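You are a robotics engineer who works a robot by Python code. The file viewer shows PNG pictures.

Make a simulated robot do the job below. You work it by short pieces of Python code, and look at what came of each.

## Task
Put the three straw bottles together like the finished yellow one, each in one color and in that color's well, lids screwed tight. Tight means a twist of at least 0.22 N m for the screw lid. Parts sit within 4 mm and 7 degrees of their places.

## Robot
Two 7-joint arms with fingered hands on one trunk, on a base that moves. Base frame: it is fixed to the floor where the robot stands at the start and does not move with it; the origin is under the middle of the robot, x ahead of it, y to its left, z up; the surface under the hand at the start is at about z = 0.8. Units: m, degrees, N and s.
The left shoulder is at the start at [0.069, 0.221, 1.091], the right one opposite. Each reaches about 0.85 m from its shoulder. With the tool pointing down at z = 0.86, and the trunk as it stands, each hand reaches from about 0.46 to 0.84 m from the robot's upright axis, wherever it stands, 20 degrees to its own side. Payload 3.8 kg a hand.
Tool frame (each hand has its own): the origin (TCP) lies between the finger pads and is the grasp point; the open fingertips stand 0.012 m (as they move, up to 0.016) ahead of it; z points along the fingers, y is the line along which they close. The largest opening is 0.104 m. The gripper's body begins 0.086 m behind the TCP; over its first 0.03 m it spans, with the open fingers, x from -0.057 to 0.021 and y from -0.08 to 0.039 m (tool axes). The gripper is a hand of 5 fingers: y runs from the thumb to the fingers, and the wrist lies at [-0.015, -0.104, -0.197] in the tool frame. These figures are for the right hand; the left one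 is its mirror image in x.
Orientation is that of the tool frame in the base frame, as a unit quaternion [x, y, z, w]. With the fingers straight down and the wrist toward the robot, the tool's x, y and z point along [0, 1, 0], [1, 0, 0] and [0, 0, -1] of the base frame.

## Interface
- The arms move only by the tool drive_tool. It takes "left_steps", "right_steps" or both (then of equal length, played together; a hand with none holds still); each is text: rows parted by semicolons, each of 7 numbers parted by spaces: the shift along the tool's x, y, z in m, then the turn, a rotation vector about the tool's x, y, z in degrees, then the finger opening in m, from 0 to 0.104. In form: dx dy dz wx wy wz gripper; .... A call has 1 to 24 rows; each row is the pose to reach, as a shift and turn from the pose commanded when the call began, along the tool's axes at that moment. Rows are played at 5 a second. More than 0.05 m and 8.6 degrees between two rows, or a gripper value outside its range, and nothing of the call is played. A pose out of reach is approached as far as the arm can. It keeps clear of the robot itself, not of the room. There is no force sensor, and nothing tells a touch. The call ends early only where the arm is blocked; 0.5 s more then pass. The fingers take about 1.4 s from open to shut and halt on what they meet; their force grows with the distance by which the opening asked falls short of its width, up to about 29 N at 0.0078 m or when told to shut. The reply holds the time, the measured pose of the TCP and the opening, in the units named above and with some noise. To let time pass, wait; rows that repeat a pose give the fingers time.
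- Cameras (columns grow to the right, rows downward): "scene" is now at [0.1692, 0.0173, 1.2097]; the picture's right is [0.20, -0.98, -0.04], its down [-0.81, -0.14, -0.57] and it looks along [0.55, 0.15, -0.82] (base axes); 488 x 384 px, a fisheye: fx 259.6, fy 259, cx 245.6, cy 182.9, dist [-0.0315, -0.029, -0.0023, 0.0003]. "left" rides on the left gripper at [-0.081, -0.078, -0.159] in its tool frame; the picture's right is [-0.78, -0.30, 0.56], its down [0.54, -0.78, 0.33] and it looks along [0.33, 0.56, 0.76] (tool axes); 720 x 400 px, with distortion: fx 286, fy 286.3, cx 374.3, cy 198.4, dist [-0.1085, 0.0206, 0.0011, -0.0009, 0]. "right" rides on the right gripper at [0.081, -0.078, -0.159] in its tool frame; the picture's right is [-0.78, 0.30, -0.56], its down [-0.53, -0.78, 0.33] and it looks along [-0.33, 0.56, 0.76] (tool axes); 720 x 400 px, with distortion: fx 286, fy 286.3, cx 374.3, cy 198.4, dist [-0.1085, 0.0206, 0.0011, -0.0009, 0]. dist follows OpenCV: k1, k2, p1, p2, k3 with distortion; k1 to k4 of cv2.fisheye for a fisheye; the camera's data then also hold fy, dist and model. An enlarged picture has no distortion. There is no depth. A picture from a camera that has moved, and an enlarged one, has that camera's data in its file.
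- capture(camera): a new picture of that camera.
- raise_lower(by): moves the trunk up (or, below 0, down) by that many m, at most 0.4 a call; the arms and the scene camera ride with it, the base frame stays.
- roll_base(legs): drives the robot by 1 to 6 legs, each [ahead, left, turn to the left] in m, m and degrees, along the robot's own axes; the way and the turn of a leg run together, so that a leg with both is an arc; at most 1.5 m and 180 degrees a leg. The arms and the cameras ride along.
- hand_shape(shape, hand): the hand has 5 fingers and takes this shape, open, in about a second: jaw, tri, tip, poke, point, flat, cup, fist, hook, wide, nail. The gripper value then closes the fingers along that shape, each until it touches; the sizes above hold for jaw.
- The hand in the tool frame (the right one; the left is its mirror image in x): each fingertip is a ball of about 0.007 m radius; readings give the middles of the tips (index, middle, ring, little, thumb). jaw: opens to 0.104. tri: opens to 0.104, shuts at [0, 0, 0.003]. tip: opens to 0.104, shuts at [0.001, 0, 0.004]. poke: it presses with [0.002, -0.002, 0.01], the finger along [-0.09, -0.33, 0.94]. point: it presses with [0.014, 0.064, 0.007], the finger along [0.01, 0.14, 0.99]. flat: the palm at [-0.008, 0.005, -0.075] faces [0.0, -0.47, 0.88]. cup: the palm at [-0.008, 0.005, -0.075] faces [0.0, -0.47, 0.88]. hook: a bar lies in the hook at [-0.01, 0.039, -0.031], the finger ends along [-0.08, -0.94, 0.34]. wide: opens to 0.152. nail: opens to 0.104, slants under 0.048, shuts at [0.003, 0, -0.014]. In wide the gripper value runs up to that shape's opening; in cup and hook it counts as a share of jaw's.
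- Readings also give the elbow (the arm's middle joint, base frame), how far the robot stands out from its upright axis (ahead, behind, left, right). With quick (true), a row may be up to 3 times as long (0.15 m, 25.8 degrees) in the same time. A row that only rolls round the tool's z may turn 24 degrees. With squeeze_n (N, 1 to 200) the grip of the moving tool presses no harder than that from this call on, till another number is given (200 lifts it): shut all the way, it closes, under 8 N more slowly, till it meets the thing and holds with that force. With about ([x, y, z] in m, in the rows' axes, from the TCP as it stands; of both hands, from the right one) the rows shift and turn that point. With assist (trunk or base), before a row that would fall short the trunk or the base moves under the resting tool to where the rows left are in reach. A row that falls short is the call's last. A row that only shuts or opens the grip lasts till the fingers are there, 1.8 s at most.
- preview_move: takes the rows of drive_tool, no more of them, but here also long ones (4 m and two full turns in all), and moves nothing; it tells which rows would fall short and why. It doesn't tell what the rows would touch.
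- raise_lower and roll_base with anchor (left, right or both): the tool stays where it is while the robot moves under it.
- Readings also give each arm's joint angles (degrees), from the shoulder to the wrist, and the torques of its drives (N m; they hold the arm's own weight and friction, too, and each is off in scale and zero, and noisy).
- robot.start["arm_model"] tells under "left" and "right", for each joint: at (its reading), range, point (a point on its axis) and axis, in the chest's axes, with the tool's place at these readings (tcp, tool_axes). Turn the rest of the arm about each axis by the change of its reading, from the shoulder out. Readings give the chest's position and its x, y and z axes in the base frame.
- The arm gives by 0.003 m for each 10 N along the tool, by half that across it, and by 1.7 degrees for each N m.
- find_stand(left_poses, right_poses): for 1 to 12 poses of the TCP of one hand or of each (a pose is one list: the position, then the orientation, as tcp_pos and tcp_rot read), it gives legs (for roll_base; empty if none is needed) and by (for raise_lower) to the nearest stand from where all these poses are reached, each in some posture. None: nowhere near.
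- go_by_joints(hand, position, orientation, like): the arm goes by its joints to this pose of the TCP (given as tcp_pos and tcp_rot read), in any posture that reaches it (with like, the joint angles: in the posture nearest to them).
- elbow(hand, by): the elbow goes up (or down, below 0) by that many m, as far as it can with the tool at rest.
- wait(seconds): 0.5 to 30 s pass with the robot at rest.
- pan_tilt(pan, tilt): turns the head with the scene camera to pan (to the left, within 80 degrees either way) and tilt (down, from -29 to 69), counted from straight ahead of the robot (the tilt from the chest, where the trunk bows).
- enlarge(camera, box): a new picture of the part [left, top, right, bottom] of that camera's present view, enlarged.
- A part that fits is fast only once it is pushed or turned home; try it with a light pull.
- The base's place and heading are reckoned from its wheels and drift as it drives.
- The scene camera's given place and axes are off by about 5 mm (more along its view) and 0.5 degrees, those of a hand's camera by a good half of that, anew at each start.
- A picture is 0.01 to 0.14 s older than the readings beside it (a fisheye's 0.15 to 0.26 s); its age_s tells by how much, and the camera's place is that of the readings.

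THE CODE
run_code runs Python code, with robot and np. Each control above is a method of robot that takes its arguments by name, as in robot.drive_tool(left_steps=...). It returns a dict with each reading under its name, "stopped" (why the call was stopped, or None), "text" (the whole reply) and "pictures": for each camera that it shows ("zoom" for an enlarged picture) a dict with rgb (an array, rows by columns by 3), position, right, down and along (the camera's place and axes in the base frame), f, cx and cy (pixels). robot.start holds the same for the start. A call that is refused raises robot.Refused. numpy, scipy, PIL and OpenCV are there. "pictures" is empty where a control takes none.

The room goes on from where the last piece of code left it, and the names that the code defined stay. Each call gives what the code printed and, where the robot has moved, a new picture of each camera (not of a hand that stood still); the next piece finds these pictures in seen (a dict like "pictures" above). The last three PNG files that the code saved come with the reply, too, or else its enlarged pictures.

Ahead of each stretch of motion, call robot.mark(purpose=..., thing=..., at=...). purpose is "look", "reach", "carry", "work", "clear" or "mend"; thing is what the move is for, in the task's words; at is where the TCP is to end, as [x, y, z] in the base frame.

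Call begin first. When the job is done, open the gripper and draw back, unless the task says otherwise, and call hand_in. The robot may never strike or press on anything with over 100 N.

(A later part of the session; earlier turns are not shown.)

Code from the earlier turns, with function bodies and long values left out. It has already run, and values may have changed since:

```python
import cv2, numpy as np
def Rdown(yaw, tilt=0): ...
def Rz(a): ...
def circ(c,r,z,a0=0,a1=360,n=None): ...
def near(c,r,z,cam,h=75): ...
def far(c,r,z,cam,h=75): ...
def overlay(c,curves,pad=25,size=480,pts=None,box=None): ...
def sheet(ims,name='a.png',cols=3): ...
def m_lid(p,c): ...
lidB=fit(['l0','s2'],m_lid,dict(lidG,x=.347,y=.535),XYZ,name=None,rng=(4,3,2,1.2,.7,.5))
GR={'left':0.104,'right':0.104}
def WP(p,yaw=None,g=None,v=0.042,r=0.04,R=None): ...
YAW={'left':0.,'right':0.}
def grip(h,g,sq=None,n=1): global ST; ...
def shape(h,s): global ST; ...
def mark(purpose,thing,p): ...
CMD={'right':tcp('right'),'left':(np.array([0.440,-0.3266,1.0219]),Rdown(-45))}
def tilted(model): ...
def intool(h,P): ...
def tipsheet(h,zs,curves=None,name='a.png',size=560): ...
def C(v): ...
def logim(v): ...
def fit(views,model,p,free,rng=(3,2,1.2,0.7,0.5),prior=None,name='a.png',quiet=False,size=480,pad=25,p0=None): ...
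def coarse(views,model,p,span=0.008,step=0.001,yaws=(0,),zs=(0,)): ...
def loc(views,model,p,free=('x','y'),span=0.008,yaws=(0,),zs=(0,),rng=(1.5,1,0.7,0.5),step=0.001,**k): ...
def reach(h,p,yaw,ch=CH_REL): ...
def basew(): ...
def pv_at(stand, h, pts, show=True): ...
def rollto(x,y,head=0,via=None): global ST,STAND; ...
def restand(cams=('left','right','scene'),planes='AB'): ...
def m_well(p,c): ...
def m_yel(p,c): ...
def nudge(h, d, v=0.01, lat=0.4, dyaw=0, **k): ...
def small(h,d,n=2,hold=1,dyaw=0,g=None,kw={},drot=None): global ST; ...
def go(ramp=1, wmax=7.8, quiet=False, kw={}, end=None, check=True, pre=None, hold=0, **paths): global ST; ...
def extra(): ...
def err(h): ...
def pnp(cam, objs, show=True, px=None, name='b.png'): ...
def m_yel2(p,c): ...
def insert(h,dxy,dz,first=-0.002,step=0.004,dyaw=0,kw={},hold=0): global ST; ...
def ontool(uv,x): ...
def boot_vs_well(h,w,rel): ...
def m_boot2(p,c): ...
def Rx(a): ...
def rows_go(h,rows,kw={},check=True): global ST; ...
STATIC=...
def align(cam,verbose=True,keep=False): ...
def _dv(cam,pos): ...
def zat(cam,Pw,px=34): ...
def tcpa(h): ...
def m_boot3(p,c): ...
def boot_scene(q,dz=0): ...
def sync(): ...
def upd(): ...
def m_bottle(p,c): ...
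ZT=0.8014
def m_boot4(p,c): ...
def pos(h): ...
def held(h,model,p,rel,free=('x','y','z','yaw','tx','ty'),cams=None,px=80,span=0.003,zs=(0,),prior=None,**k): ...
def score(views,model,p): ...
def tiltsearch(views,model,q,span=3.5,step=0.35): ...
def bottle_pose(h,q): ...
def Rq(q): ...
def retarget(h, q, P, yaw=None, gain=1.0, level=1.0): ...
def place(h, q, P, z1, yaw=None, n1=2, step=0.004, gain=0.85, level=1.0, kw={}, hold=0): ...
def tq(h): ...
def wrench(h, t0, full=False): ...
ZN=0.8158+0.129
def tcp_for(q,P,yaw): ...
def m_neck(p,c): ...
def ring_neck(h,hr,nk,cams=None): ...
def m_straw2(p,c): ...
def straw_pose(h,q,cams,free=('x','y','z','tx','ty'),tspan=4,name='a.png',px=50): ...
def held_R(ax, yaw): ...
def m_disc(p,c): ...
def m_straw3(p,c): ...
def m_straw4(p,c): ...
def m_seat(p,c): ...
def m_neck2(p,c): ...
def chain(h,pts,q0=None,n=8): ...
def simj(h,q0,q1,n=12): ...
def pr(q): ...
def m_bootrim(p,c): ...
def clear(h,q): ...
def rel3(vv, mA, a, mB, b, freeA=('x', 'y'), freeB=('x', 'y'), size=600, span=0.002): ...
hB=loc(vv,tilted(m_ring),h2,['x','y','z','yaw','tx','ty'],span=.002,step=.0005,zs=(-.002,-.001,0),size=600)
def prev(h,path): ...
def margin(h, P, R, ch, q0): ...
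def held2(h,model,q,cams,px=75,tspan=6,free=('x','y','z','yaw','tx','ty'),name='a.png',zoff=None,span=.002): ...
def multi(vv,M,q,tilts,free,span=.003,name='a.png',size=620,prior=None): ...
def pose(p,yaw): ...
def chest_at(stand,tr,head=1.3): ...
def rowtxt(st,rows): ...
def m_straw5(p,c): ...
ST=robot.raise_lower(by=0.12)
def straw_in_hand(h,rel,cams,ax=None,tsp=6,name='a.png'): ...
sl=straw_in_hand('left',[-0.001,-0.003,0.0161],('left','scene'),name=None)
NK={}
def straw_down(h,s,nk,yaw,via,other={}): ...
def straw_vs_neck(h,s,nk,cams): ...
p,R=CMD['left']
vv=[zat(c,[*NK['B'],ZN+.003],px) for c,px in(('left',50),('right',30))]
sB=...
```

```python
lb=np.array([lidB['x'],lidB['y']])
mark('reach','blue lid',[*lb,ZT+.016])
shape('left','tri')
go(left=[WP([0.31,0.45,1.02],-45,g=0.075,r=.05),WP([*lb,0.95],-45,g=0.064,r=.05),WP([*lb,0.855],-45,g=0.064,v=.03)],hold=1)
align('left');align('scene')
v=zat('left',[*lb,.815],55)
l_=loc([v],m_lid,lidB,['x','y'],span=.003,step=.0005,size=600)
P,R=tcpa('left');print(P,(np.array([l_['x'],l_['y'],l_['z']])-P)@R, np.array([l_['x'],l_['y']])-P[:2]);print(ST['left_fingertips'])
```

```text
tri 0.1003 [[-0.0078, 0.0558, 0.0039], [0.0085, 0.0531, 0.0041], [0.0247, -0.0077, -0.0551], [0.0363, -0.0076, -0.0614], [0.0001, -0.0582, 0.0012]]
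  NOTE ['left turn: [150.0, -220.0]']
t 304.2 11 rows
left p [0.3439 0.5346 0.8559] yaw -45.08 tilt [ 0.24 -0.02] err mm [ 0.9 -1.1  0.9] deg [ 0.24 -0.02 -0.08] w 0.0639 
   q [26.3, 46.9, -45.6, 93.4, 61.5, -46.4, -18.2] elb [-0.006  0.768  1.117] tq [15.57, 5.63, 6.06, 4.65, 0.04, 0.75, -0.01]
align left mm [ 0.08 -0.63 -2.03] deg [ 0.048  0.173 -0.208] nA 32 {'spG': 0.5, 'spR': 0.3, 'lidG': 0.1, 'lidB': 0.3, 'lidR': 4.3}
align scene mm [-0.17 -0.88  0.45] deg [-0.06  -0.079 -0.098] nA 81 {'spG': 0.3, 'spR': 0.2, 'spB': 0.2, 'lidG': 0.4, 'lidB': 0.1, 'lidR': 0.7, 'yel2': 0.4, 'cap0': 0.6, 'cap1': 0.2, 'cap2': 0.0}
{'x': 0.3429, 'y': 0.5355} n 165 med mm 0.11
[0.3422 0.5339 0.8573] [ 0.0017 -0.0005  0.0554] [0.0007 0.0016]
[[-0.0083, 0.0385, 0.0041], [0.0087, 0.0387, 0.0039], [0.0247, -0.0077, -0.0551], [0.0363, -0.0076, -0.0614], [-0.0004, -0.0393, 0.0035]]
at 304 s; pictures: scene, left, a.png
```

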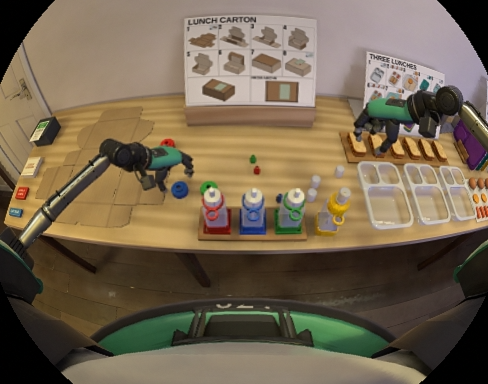

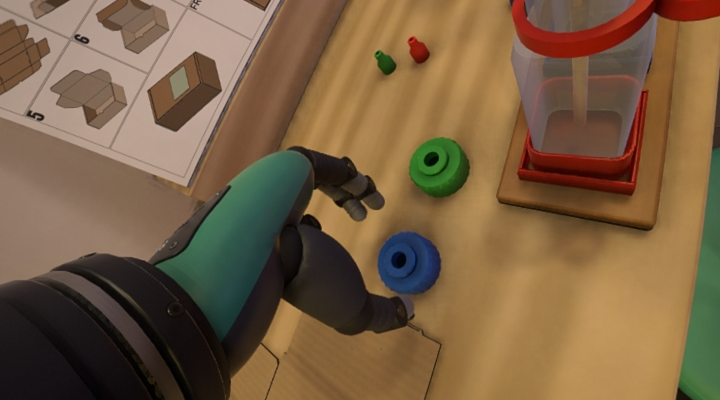

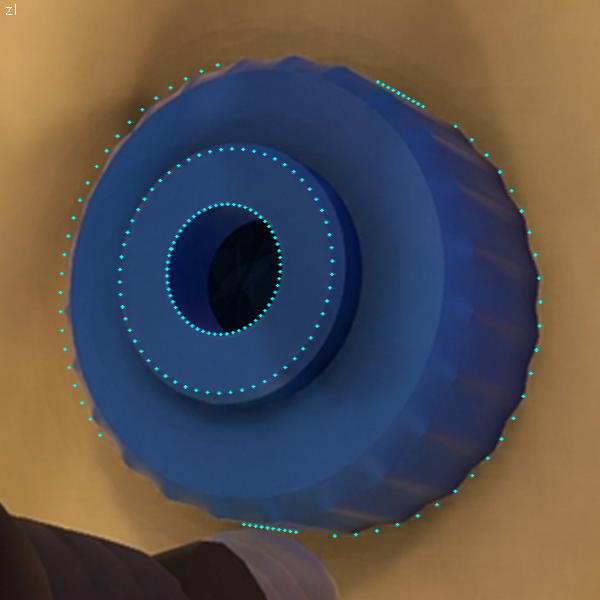

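```python
def m_lid2(p,c):
    xy=np.array([p['x'],p['y']]);zt=p['z']+p['H']
    return [circ(xy,p['rh'],zt,n=40),circ(xy,p['rb'],zt,n=50),circ(xy,p['rf'],p['z']+p['Hf'],n=70),near(xy,p['r'],p['z'],c,70)]
vv=[zat('left',[*lb,.815],45),zat('scene',[*lb,.815],20)]
L0=dict(x=l_['x'],y=l_['y'],z=0.8018,H=.0252,rh=.0067,rb=.0135,rf=.0222,Hf=.022,r=.0247)
L0=fit(vv,m_lid2,L0,['x','y','H','rh','rb','rf','Hf','r'],rng=(1.2,.8,.5,.4),size=700)
```

```text
{'x': 0.3429, 'y': 0.5355, 'H': 0.0242, 'rh': 0.0064, 'rb': 0.0134, 'rf': 0.0223, 'Hf': 0.0201, 'r': 0.0243} n 347 med mm 0.07
at 304 s; pictures: a.png
```

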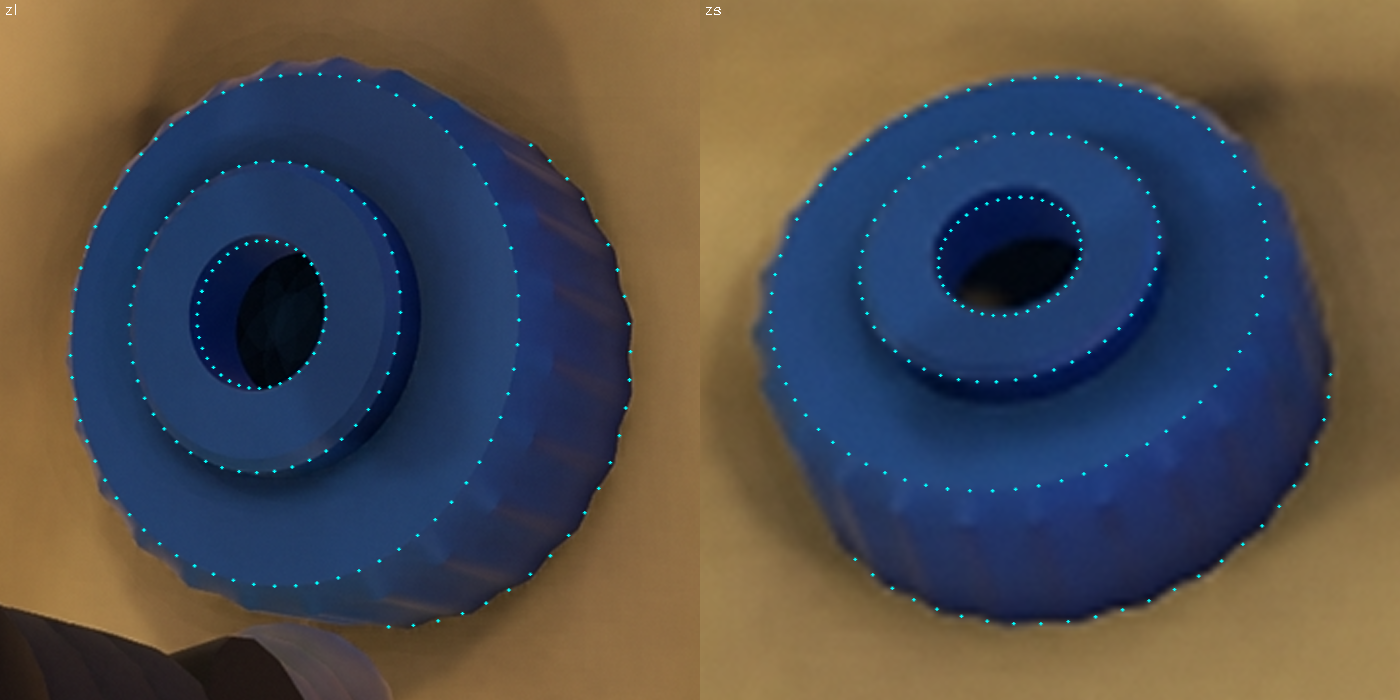

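```python
def m_lid2(p,c):
    xy=np.array([p['x'],p['y']]);z=p['z']
    return [circ(xy,.0068,z+.0252,n=40),circ(xy,.0134,z+.0242,n=50),circ(xy,.0223,z+.0202,n=70),near(xy,.0243,z,c,70)]
p,R=CMD['left'];d=np.array([0.0004,0.0012,0])
rows_go('left',[(p+d+[0,0,z],R,0.064) for z in(-.010,-.023,-.034,-.0395,-.0395)])
grip('left',0,sq=14);STATIC.pop('lidB')
align('left')
P,R=tcpa('left');print(P)
hl=held2('left',m_lid2,dict(x=l_['x'],y=l_['y'],z=.8018,H=.025,tx=0,ty=0),('left','scene'),px=70,tspan=2)
```

```text
NOTE ['left turn: [100.0, -200.0]']
t 305.4 read [0.3433 0.5348 0.8158]
left p [0.344  0.5352 0.8166] yaw -45.12 tilt [ 0.11 -0.02] err mm [ 0.6 -1.8  1.1] deg [ 0.11 -0.02 -0.12] w 0.0639 
   q [25.1, 43.9, -46.9, 87.1, 62.1, -42.2, -22.7] elb [-0.002  0.758  1.105] tq [14.41, 4.57, 6.28, 4.63, 0.03, 0.78, 0.02]
grip left 0.0433 None [[-0.0073, 0.0249, 0.005], [0.009, 0.0296, 0.0037], [0.0247, -0.0077, -0.0551], [0.0363, -0.0076, -0.0614], [-0.0003, -0.0343, 0.0029]]
align left mm [ 0.24  0.12 -1.45] deg [ 0.075  0.036 -0.143] nA 19 {'spG': 0.2, 'spR': 0.1, 'lidG': 0.1, 'lidR': 0.1}
[0.3429 0.5349 0.8178]
{'x': 0.3412, 'y': 0.5373, 'z': 0.8008, 'tx': -0.0569, 'ty': -0.2871} n 354 med mm 0.09
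rel [ 0.0006 -0.0029  0.0171] axis in tool [-0.0026 -0.0036 -1.    ] dyaw 45.08
at 307 s; pictures: scene, left, a.png
```

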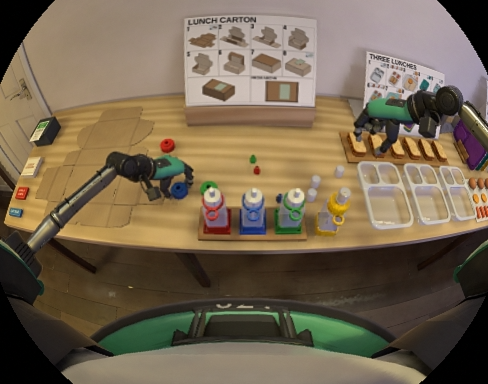

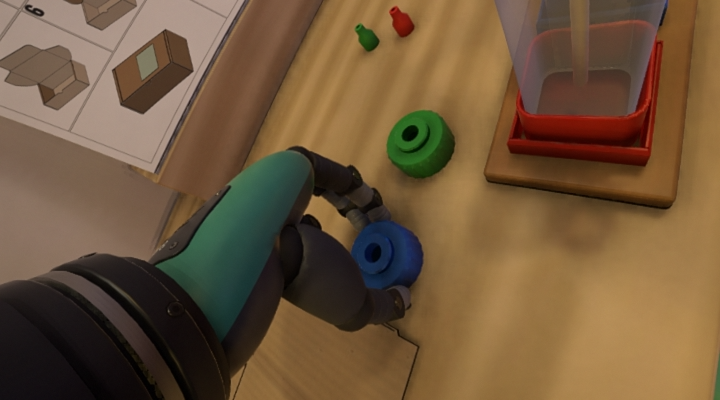

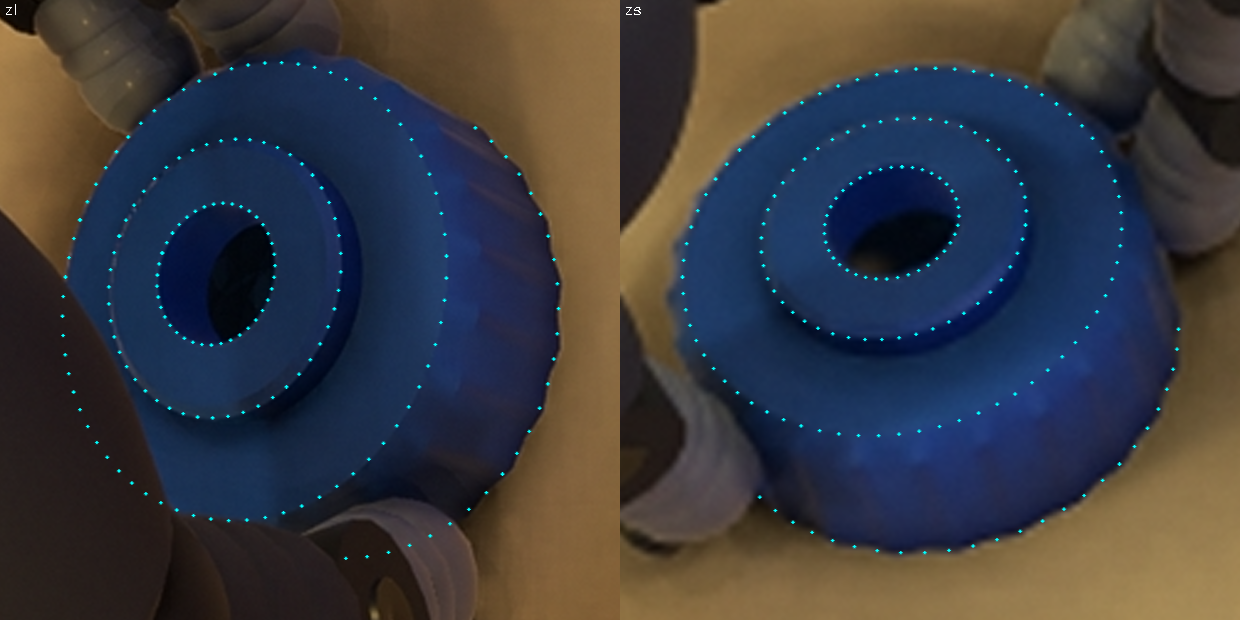

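```python
hl['rel']=np.array([0.0006,-0.0029,0.0165])
def lidpath(p,nk,yw,rel,zb=0.9535):
    tp=np.array([*nk,zb])-Rdown(yw)@rel
    return [WP(p+[0,0,.05],YAW['left']+5,v=.025,r=.03),WP([p[0]*.8+nk[0]*.2,p[1]*.7+nk[1]*.3,1.0],YAW['left']*.5+yw*.5,r=.05),WP([nk[0]+.03,nk[1]+.015,1.02],yw-5,r=.02),WP(tp+[0,0,.04],yw,r=.008),WP(tp,yw,v=.013)],tp
p=CMD['left'][0];nkB=np.array([0.2446,0.3309])
for yw in (50,40,30,20,10):
    path,tp=lidpath(p,nkB,yw,hl['rel']);print(yw,prev('left',path+[WP(tp-[0,0,.024],yw)]))
```

```text
50 (18, 'every row is in reach')
40 (17, 'every row is in reach')
30 (15, 'every row is in reach')
20 (14, 'every row is in reach')
10 (14, 'every row is in reach')
at 307 s; pictures: scene
```

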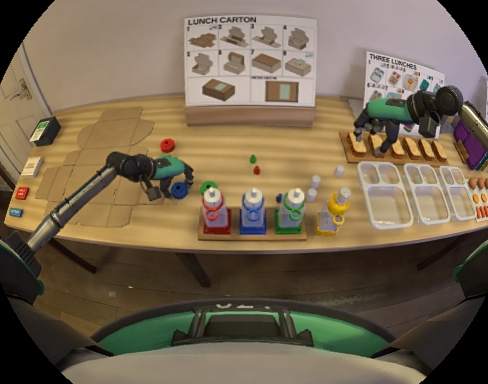

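```python
for yw in (80,70,60):
    path,tp=lidpath(p,nkB,yw,hl['rel']);print(yw,prev('left',path+[WP(tp-[0,0,.024],yw)]))
q_=chain('left',[(0.33,0.48,1.0,0),(0.2446,0.331,1.01,50),(0.2446,0.331,0.95,50)]+[(0.2446,0.331,0.947,y_) for y_ in (20,-20,-60,-100,-140,-180,-220,-240,-250)])
for yw in (50,35):
  for ye in (-240,-250):
    rows=[(np.array([0.33,0.48,1.0]),Rdown(0),0),(np.array([*nkB,1.01]),Rdown(yw),0),(np.array([*nkB,.95]),Rdown(yw),0)]+[(np.array([*nkB,.947]),Rdown(y_),0) for y_ in np.linspace(yw,ye,20)]
    print(yw,ye,robot.preview_move(left_steps=rowtxt(CMD['left'],rows))['text'].split('\n')[0])
```

```text
80 (22, 'every row is in reach')
70 (20, 'every row is in reach')
60 (19, 'every row is in reach')
(0.33, 0.48, 1.0, 0) True [ 28.  36. -40. 120.  20. -87.  47.]
(0.2446, 0.331, 1.01, 50) False [   6.  -20.  -43.  107.  -55. -112.   66.]
(0.2446, 0.331, 0.95, 50) False [   5.  -19.  -42.  100.  -52. -109.   73.]
(0.2446, 0.331, 0.947, 20) True [  2.  -7. -44. 112. -37. -97.  51.]
(0.2446, 0.331, 0.947, -20) True [  4.   6. -39. 120.  -6. -84.  20.]
(0.2446, 0.331, 0.947, -60) True [ 14.  16. -36. 115.  33. -79. -15.]
(0.2446, 0.331, 0.947, -100) True [ 28.  17. -39. 100.  61. -88. -52.]
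(0.2446, 0.331, 0.947, -140) True [  41.   10.  -47.   81.   74. -103.  -86.]
(0.2446, 0.331, 0.947, -180) True [  58.    5.  -68.   67.   85. -112. -119.]
(0.2446, 0.331, 0.947, -220) True [  74.   -1.  -95.   65.   93. -112. -151.]
(0.2446, 0.331, 0.947, -240) True [  77.   -3. -101.   69.   89. -112. -165.]
(0.2446, 0.331, 0.947, -250) False [  82.   -2. -106.   76.   90. -109. -169.]
50 -240 left hand would fall short: row 13 (row 13: joint 3 at its end (1 is at the shoulder); short by 0.0 m and 11.0 degrees; another posture of the arm reaches the last pose; with assist the robot looks for a place from which the rows are in reach)
50 -250 left hand would fall short: row 13 (row 13: joint 3 at its end (1 is at the shoulder); short by 0.001 m and 15.0 degrees; another posture of the arm reaches the last pose; with assist the robot looks for a place from which the rows are in reach)
35 -240 every row is in reach
35 -250 every row is in reach
at 307 s; pictures: scene
```

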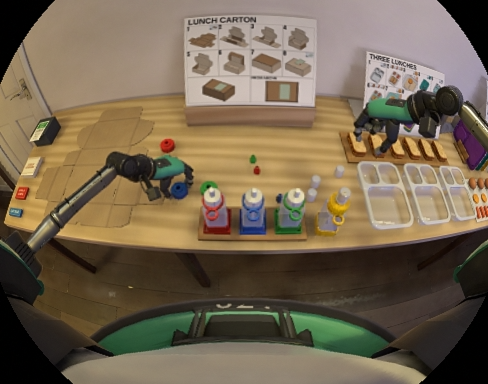

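```python
path,tp=lidpath(p,nkB,32,hl['rel'],zb=0.956)
mark('carry','blue lid onto the blue bottle',tp-[0,0,.022])
go(left=path,hold=1)
for c in ('left','right','scene'):align(c)
P,R=tcpa('left');o=P+R@hl['rel'];print(P,o)
vv=[zat(c,[*nkB,.955],px) for c,px in(('left',75),('right',34),('scene',24))]
ims=[]
for v in vv:
    a=multi([v],tilted(m_lid2),dict(x=o[0],y=o[1],z=o[2],H=.025),[(0,0)],['x','y','tx','ty'],name=None,prior=dict(tx=1,ty=1));pr({k:a[k] for k in('x','y','z','tx','ty')})
    ims.append(overlay(C(v),tilted(m_lid2)(a,C(v))+m_seat(sB,C(v))[2:3],size=620,pad=45))
sheet(ims)
```

```text
NOTE ['left turn: [280.0, -10.0]']
t 310.6 16 rows
left p [0.2461 0.3305 0.9726] yaw 32.06 tilt [ 0.31 -0.12] err mm [-1.3 -1.4  0.1] deg [ 0.31 -0.12  0.06] w 0.0381 
   q [17.5, -2.1, -52.6, 109.3, -27.8, -113.8, 70.5] elb [-0.014  0.538  1.032] tq [10.48, -6.14, 1.7, 6.04, -0.54, 0.37, -0.11]
align left mm [-0.58  0.73 -1.57] deg [-0.056 -0.027 -0.032] nA 0 {'spG': 0.1, 'spR': 0.1, 'spB': 0.1, 'lidG': 0.2, 'lidR': 0.2, 'cap1': 0.2, 'cap2': 0.1}
align right mm [-0.03 -1.19  1.39] deg [ 0.05  -0.219  0.004] nA 67 {'spG': 0.4, 'spR': 0.3, 'spB': 0.1, 'lidG': 0.3, 'lidR': 0.7, 'cap0': 0.3, 'cap1': 0.1, 'cap2': 0.0}
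align scene mm [-0.6  -0.85  0.71] deg [-0.065 -0.084 -0.111] nA 81 {'spR': 5.5, 'lidG': 0.6, 'lidR': 0.5, 'yel2': 0.1, 'cap0': 0.7, 'cap1': 4.4, 'cap2': 0.2}
[0.2446 0.3302 0.9738] [0.2419 0.3292 0.9573]
{'x': 0.2436, 'y': 0.3283, 'z': 0.9573, 'tx': 0.3379, 'ty': 0.0591}
{'x': 0.2445, 'y': 0.3291, 'z': 0.9573, 'tx': 0.6327, 'ty': 0.0871}
{'x': 0.2419, 'y': 0.332, 'z': 0.9573, 'tx': 0.0267, 'ty': -0.0578}
at 311 s; pictures: scene, left, a.png
```

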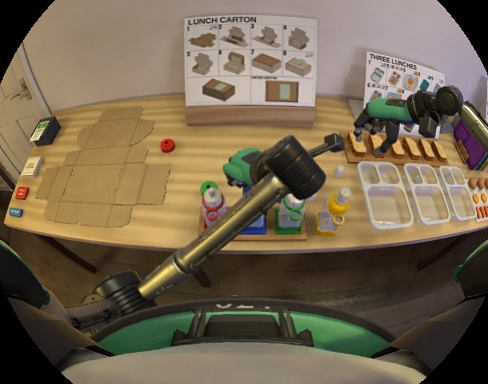

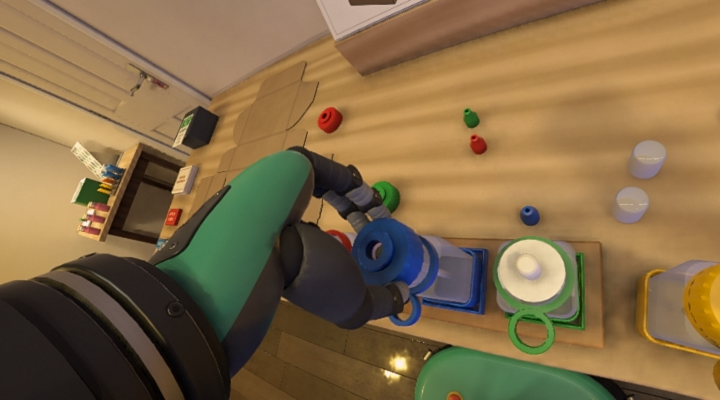

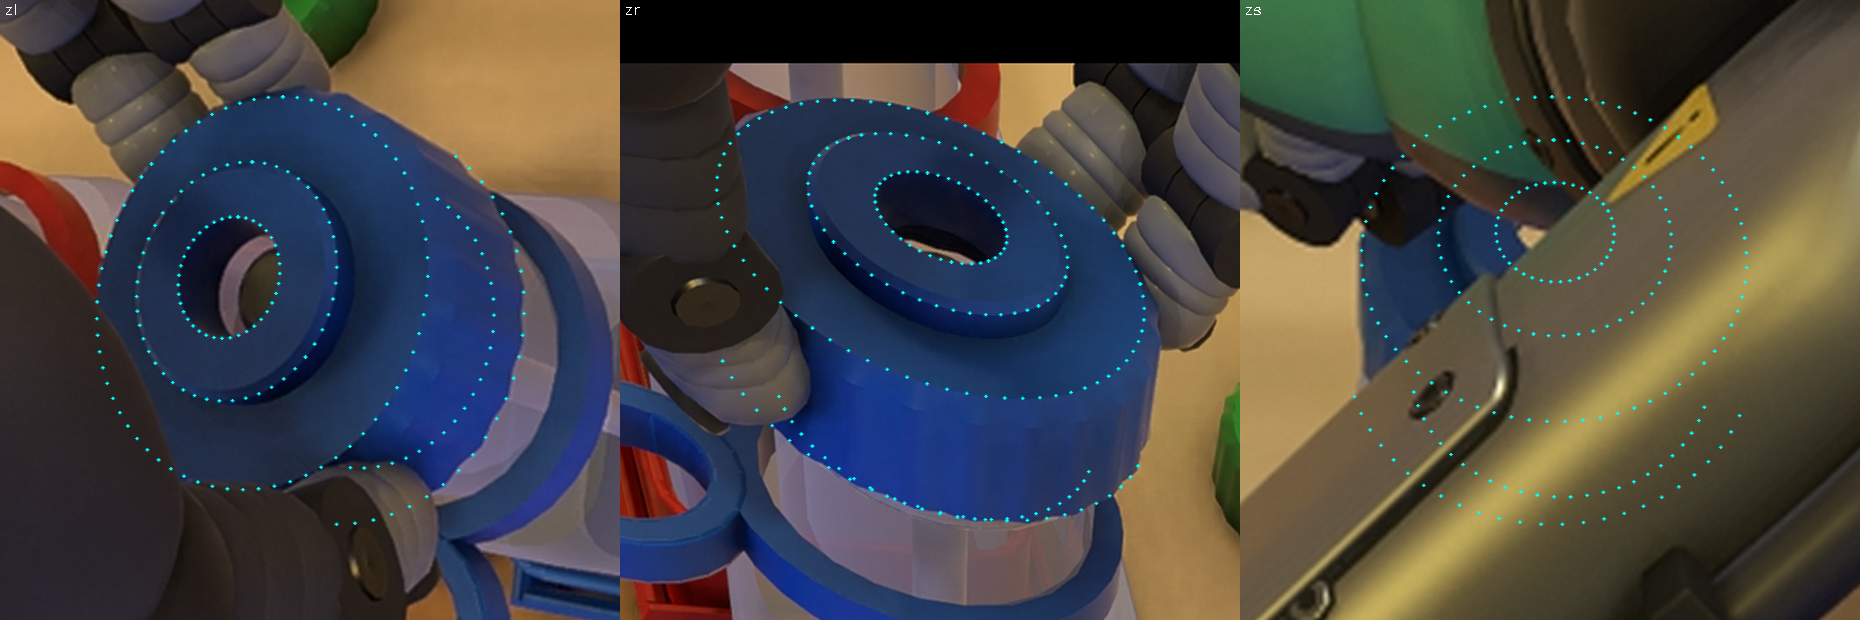

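```python
def m_stubtop(p,c):
    xy=np.array([p['x'],p['y']]);z=p['z']
    return [far(xy,.0047,z+.022,c,45),far(xy,.006,z+.0207,c,40)]
def m_ringnear(p,c):
    xy=np.array([p['x'],p['y']]);zt=p['z']+.0075
    return [near(xy,.0246,zt,c,55),near(xy,.0199,zt,c,50),near(xy,.0246,p['z'],c,45)]
v=zat('left',[*nkB,.972],30)
al=multi([vv[0]],tilted(m_lid2),dict(x=o[0],y=o[1],z=o[2],H=.025),[(0,0)],['x','y','z','tx','ty'],name=None,prior=dict(tx=1,ty=1,z=.001));pr({k:al[k] for k in('x','y','z','tx','ty')})
st=loc([v],m_stubtop,dict(x=sB['x'],y=sB['y'],z=.9480),['x','y'],span=.002,step=.0003,name=None,size=600,pad=200,rng=(.6,.4))
ims=st['_ims']
for v_ in vv[:2]:
    r_=loc([v_],m_ringnear,dict(x=.2425,y=.332,z=.9222),['x','y'],span=.003,step=.0005,name=None,size=600);ims+=r_['_ims']
sheet(ims);pr({k:hB[k] for k in'xyz'})
```

```text
{'x': 0.2436, 'y': 0.3283, 'z': 0.9572, 'tx': 0.3465, 'ty': 0.0731}
{'x': 0.2442, 'y': 0.3301} n 50 med mm 0.10
{'x': 0.2431, 'y': 0.3319} n 74 med mm 0.05
{'x': 0.2437, 'y': 0.3326} n 57 med mm 0.07
{'x': 0.2421, 'y': 0.3324, 'z': 0.9225}
at 311 s; pictures: a.png
```

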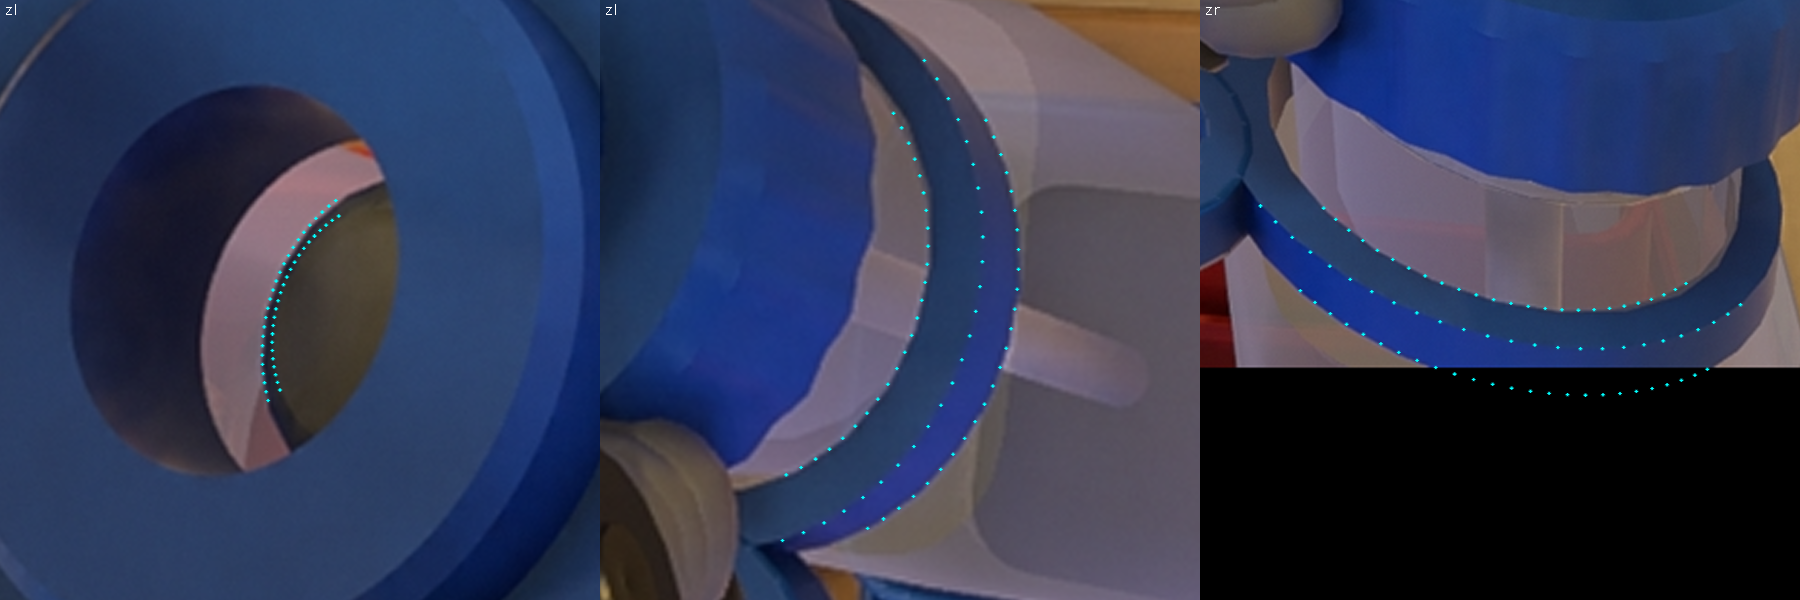

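```python
small('left',(0.0006,0.0020,-0.004),n=2,hold=1)
def lid_check(h,rel,nk,zs=.9480,oth=None):
    align(h,False);P,R=tcpa(h);o=P+R@rel
    v=zat(h,[*nk,o[2]+.012],70)
    al=multi([v],tilted(m_lid2),dict(x=o[0],y=o[1],z=o[2],H=.025),[(0,0)],['x','y','z','tx','ty'],name=None,prior=dict(tx=1.5,ty=1.5,z=.001),size=600);pr({k:al[k] for k in('x','y','z','tx','ty')});print('rel',(np.array([al['x'],al['y'],al['z']])-P)@R)
    v2=zat(h,[*nk,.972],30)
    st=loc([v2],m_stubtop,dict(x=nk[0],y=nk[1],z=zs),['x','y'],span=.002,step=.0003,name=None,size=600,pad=200,rng=(.6,.4))
    ims=[overlay(C(v),tilted(m_lid2)(al,C(v)),size=600,pad=50)]+st['_ims']
    if oth:ims.append(overlay(C(zat(oth,[*nk,.95],34)),tilted(m_lid2)(al,C(zat(oth,[*nk,.95],34))),size=600,pad=60))
    sheet(ims);return al,st
al,st=lid_check('left',np.array([-0.0011,-0.0019,0.0166]),(0.2442,0.3301),oth='right')
```

```text
NOTE ['left turn: [280.0, -10.0]']
t 311.4 read [0.2475 0.3331 0.9681]
left p [0.2469 0.3319 0.9685] yaw 31.96 tilt [ 0.17 -0.18] err mm [-1. -2. -0.] deg [ 0.17 -0.18 -0.04] w 0.0381 
   q [17.1, -1.6, -52.3, 109.3, -27.7, -113.1, 70.6] elb [-0.014  0.539  1.026] tq [10.28, -6.59, 1.15, 5.82, -0.56, 0.31, -0.03]
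{'x': 0.2443, 'y': 0.3315, 'z': 0.9531, 'tx': 0.4687, 'ty': -0.0429}
rel [-0.001  -0.0018  0.0166]
{'x': 0.2443, 'y': 0.331} n 50 med mm 0.09
at 311 s; pictures: scene, left, a.png
```

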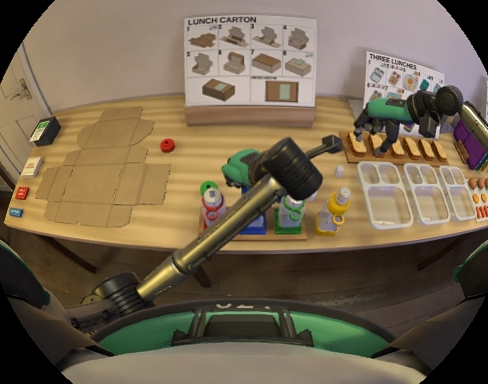

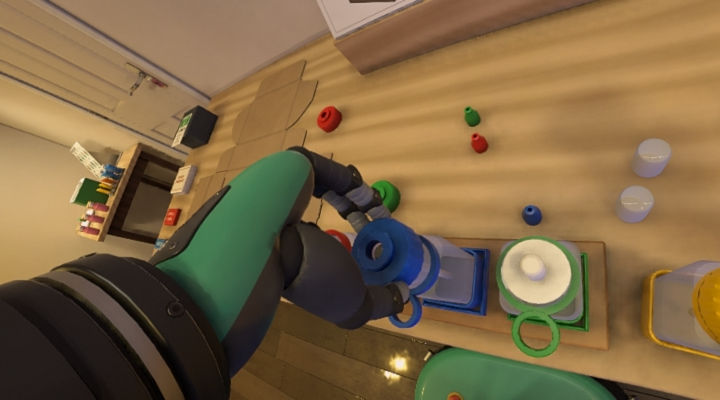

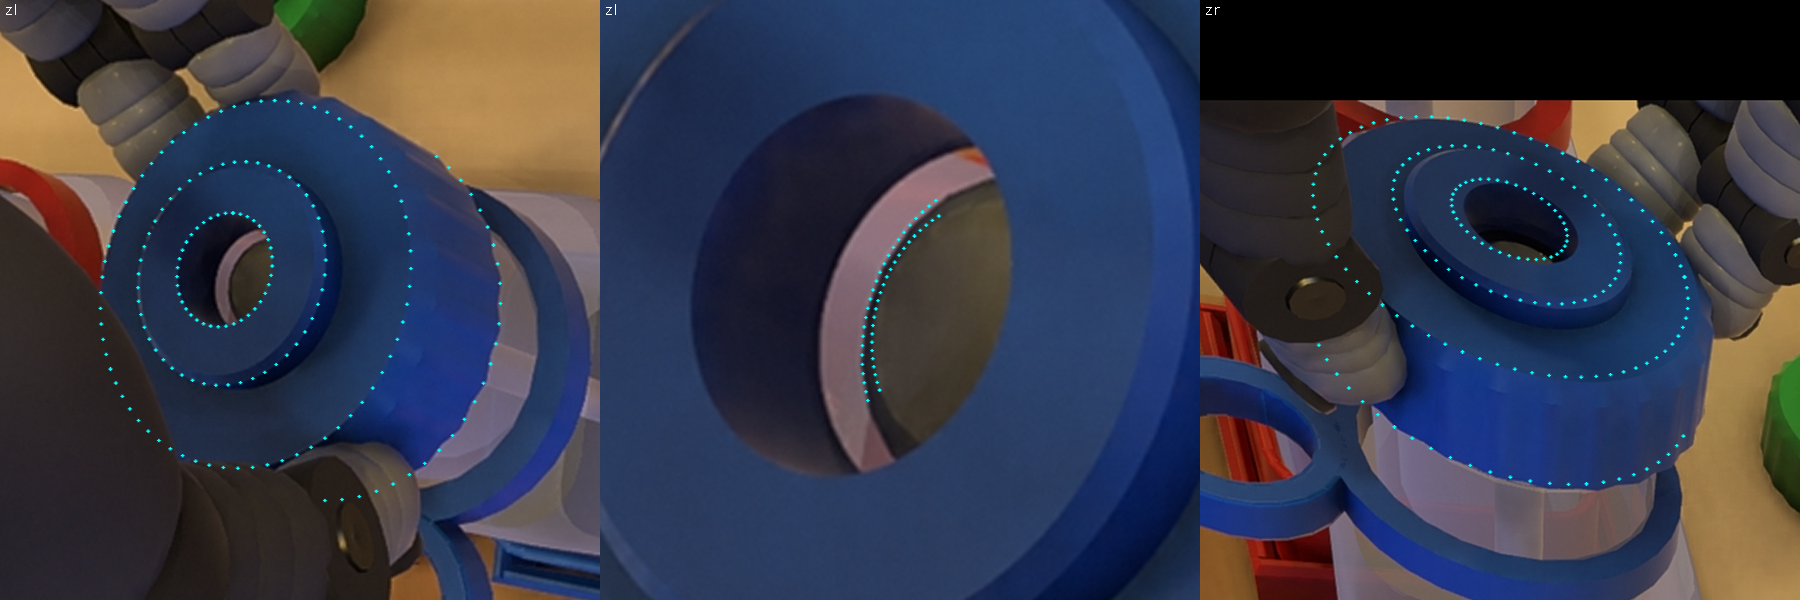

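```python
t0=tq('left')
insert('left',(0,0),-0.0215,first=-0.003,step=0.004)
wrench('left',t0);print(ST['left_fingertips'])
relL=np.array([-0.001,-0.0018,0.0166])
def lid_z(h,rel,nk,oth='right',px=34,name='a.png'):
    for c in (h,oth):align(c,False)
    P,R=tcpa(h);o=P+R@rel;q=dict(x=o[0],y=o[1],z=o[2],H=.025,tx=0,ty=0);ims=[]
    v=zat(h,[*nk,o[2]+.005],75)
    al=multi([v],tilted(m_lid2),q,[(0,0)],['x','y','z','tx','ty'],name=None,prior=dict(tx=3,ty=3,z=.002),size=600);pr({k:al[k] for k in('x','y','z','tx','ty')});print('rel',np.round((np.array([al['x'],al['y'],al['z']])-P)@R,4))
    v2=zat(oth,[*nk,.935],px if oth!='scene' else 24)
    a2=multi([v2],tilted(m_lid2),al,[(al['tx'],al['ty'])],['x','y'],name=None,size=600);print(oth,'%.4f %.4f'%(a2['x'],a2['y']))
    sheet([overlay(C(v),tilted(m_lid2)(al,C(v)),size=800,pad=70),overlay(C(v2),tilted(m_lid2)(a2,C(v2)),size=800,pad=70)],name);return al
al=lid_z('left',relL,nkB)
```

```text
NOTE ['left turn: [280.0, -10.0]']
t 313.0 read [0.248  0.332  0.9524]
left p [0.2475 0.3322 0.9513] yaw 32.01 tilt [-0.   -0.25] err mm [-0.4 -1.7  4.3] deg [-0.   -0.25  0.01] w 0.0383 
   q [15.8, -1.0, -52.4, 107.7, -27.8, -110.2, 72.1] elb [-0.024  0.541  1.024] tq [5.91, -2.83, 1.54, 3.37, 0.0, -0.16, -0.19]
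F [ 0.9  1.7 -9.5] M [-0.02 -0.01 -0.06]
[[-0.0094, 0.0249, 0.0036], [0.0086, 0.0257, 0.0034], [0.0249, -0.0045, -0.0648], [0.0368, -0.0059, -0.0707], [0.0005, -0.0306, 0.0032]]
{'x': 0.2451, 'y': 0.3305, 'z': 0.9372, 'tx': 0.1487, 'ty': -0.2681}
rel [-0.0011 -0.0019  0.0158]
right 0.2458 0.3309
at 313 s; pictures: scene, left, a.png
```

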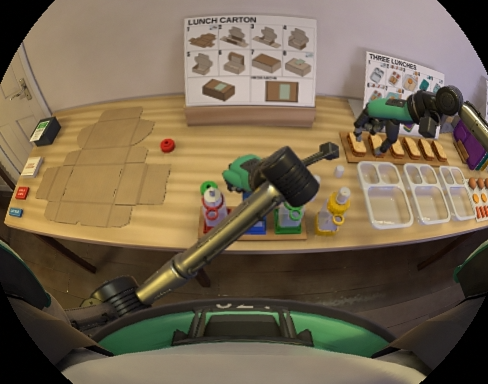

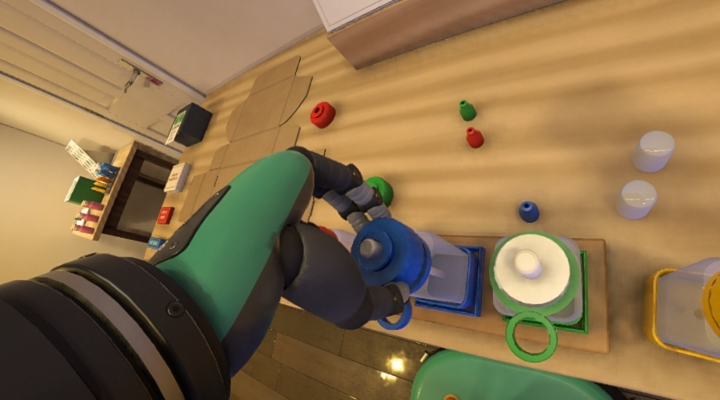

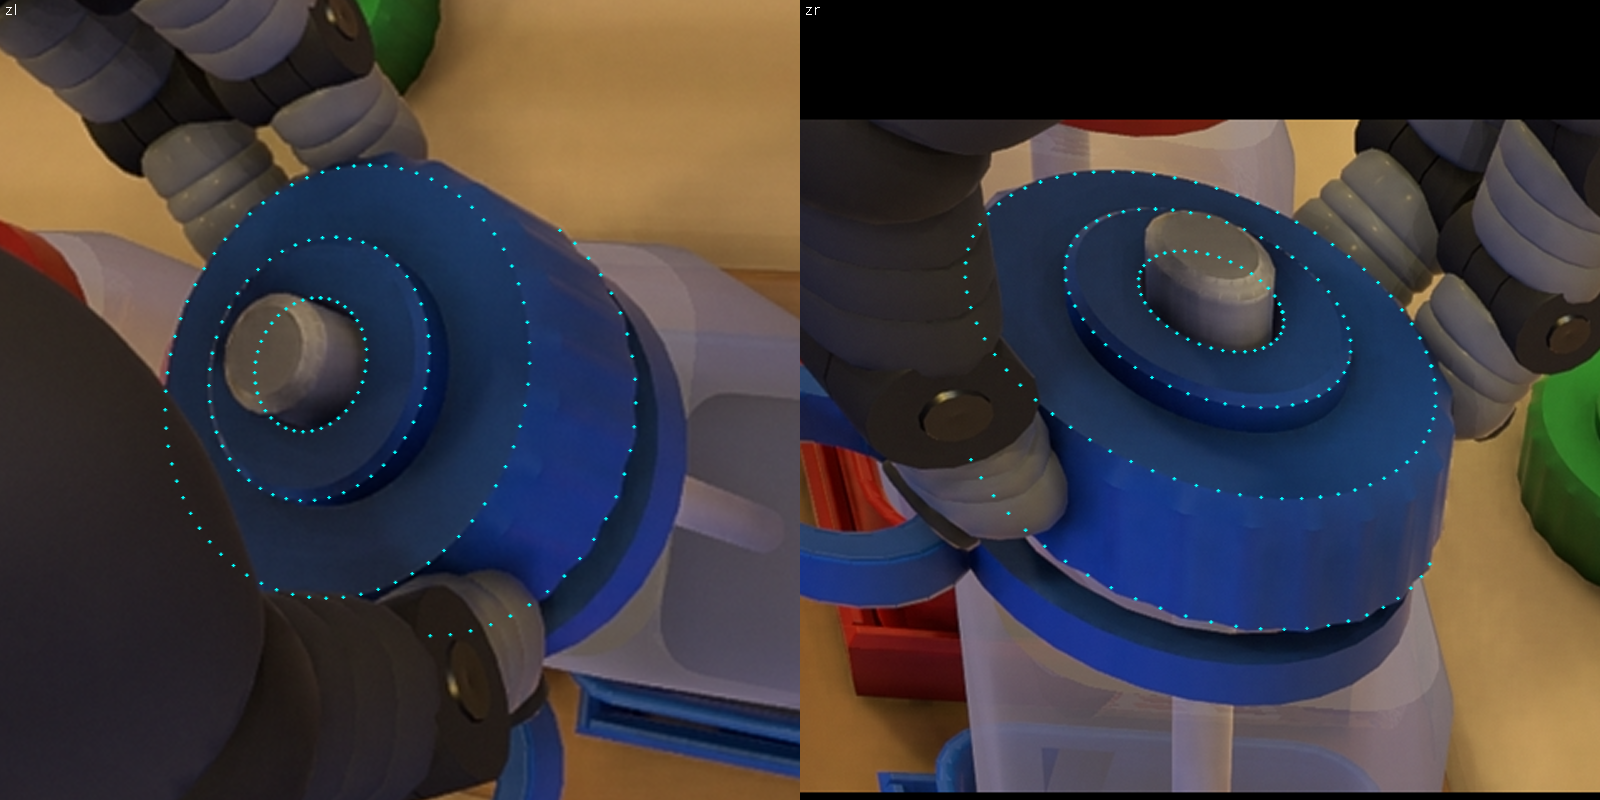

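```python
def screw(h,c1,rel,dyaw,dz,step=8.0,hold=1,kw={}):
    # turn about the held lid's axis by dyaw (deg, below 0: clockwise); the lid's middle goes to c1
    p,R=CMD[h];c0=p+R@rel;n=int(np.ceil(abs(dyaw)/step));rows=[]
    for k in range(1,n+1):
        t=k/n;Rk=Rz(np.radians(dyaw*t))@R;s=min(1,k/4)
        c=np.array([*(c0[:2]+(np.array(c1)-c0[:2])*s),c0[2]+dz*t]);rows.append((c-Rk@rel,Rk,GR[h]))
    rows+=[rows[-1]]*hold
    m=int(np.ceil(len(rows)/24));cuts=np.linspace(0,len(rows),m+1).round().astype(int)
    for a,b in zip(cuts[:-1],cuts[1:]):
        rows_go(h,rows[a:b],kw)
        if ST['stopped']:break
    YAW[h]+=dyaw
mark('work','blue lid',CMD['left'][0])
p,R=CMD['left'];print(p+R@relL)
screw('left',(0.2455,0.3316),relL,-96,-0.0005)
al=lid_z('left',relL,nkB)
```

```text
[0.247  0.3321 0.9304]
  NOTE ['left turn: [180.0, -110.0]']
t 316.1 read [0.2483 0.3285 0.949 ]
left p [0.2476 0.3291 0.9502] yaw -64.04 tilt [-0.28 -0.27] err mm [ 0.4 -1.3  3.7] deg [-0.28 -0.27 -0.04] w 0.0387 
   q [28.6, 28.6, -50.4, 113.9, 44.8, -69.5, -6.7] elb [0.026 0.69  1.075] tq [10.5, 1.35, 3.14, 3.12, -0.13, 0.15, -0.26]
{'x': 0.2447, 'y': 0.3303, 'z': 0.9355, 'tx': -0.6165, 'ty': -0.0749}
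rel [-0.0018 -0.0016  0.0153]
right 0.2451 0.3306
at 317 s; pictures: scene, left, a.png
```

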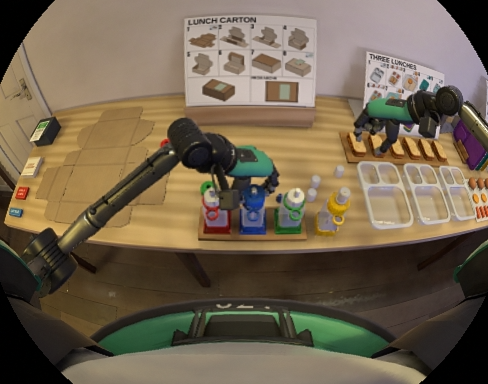

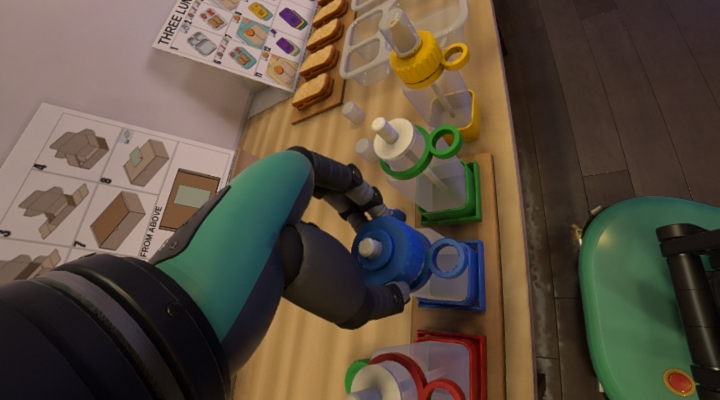

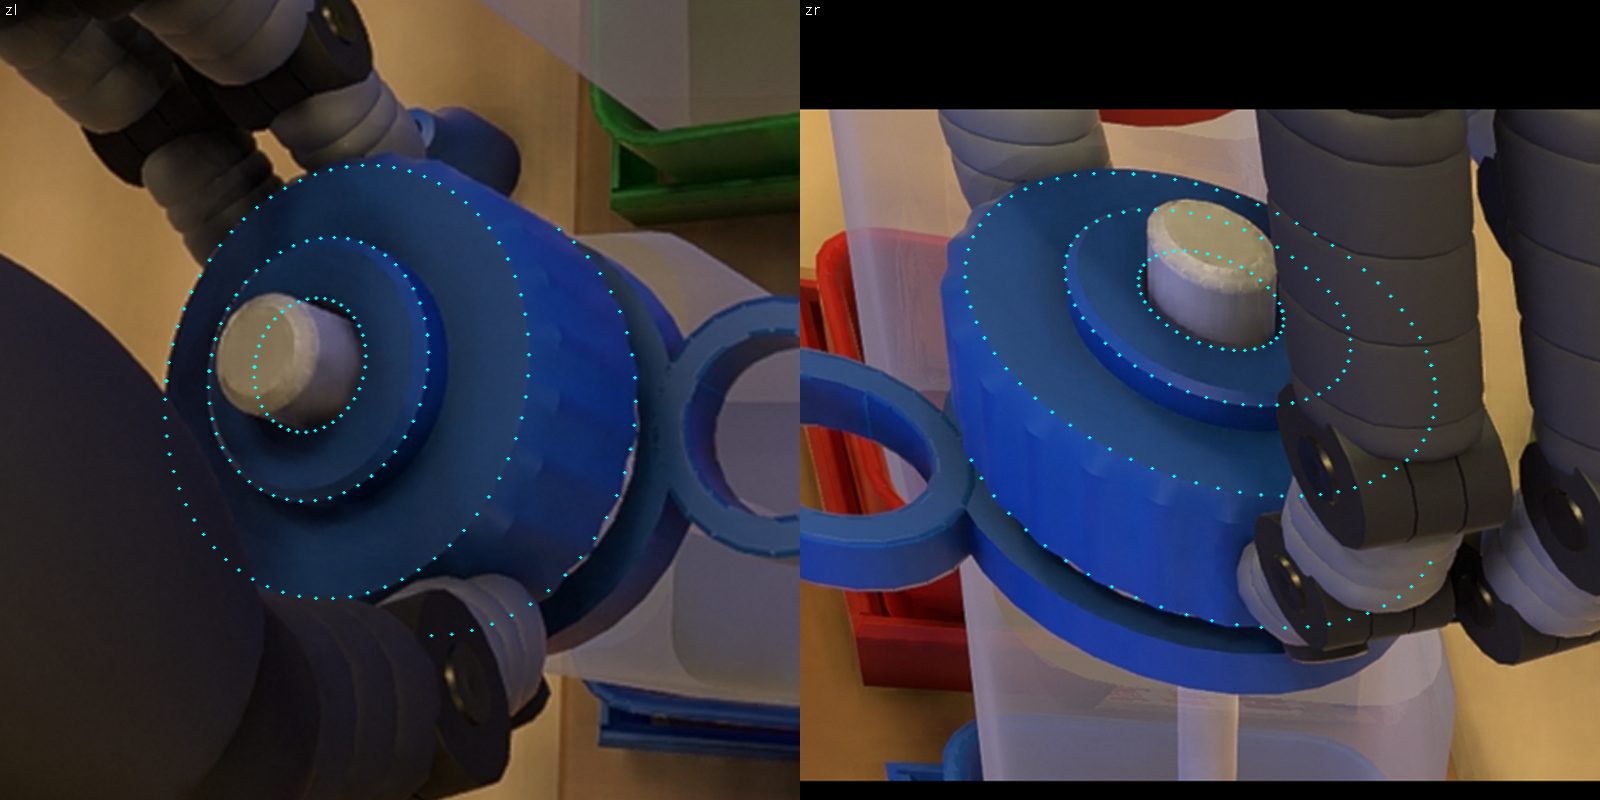

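```python
screw('left',(0.2455,0.3316),relL,-174,0.0)
al=lid_z('left',relL,nkB)
```

```text
NOTE ['left turn: [10.0, -270.0]']
t 321.3 read [0.2443 0.3303 0.9475]
left p [0.2448 0.3294 0.9488] yaw -237.95 tilt [-0.17 -0.06] err mm [ 1.1 -3.2  2.3] deg [-0.17 -0.06  0.05] w 0.0387 
   q [76.8, -2.4, -99.6, 69.0, 89.4, -112.3, -163.9] elb [0.169 0.531 1.226] tq [18.62, -2.08, 4.91, 0.92, -0.05, -0.2, -0.19]
{'x': 0.2442, 'y': 0.3305, 'z': 0.9351, 'tx': 0.567, 'ty': 0.318}
rel [-0.0018 -0.0008  0.0148]
right 0.2447 0.3304
at 321 s; pictures: scene, left, a.png
```

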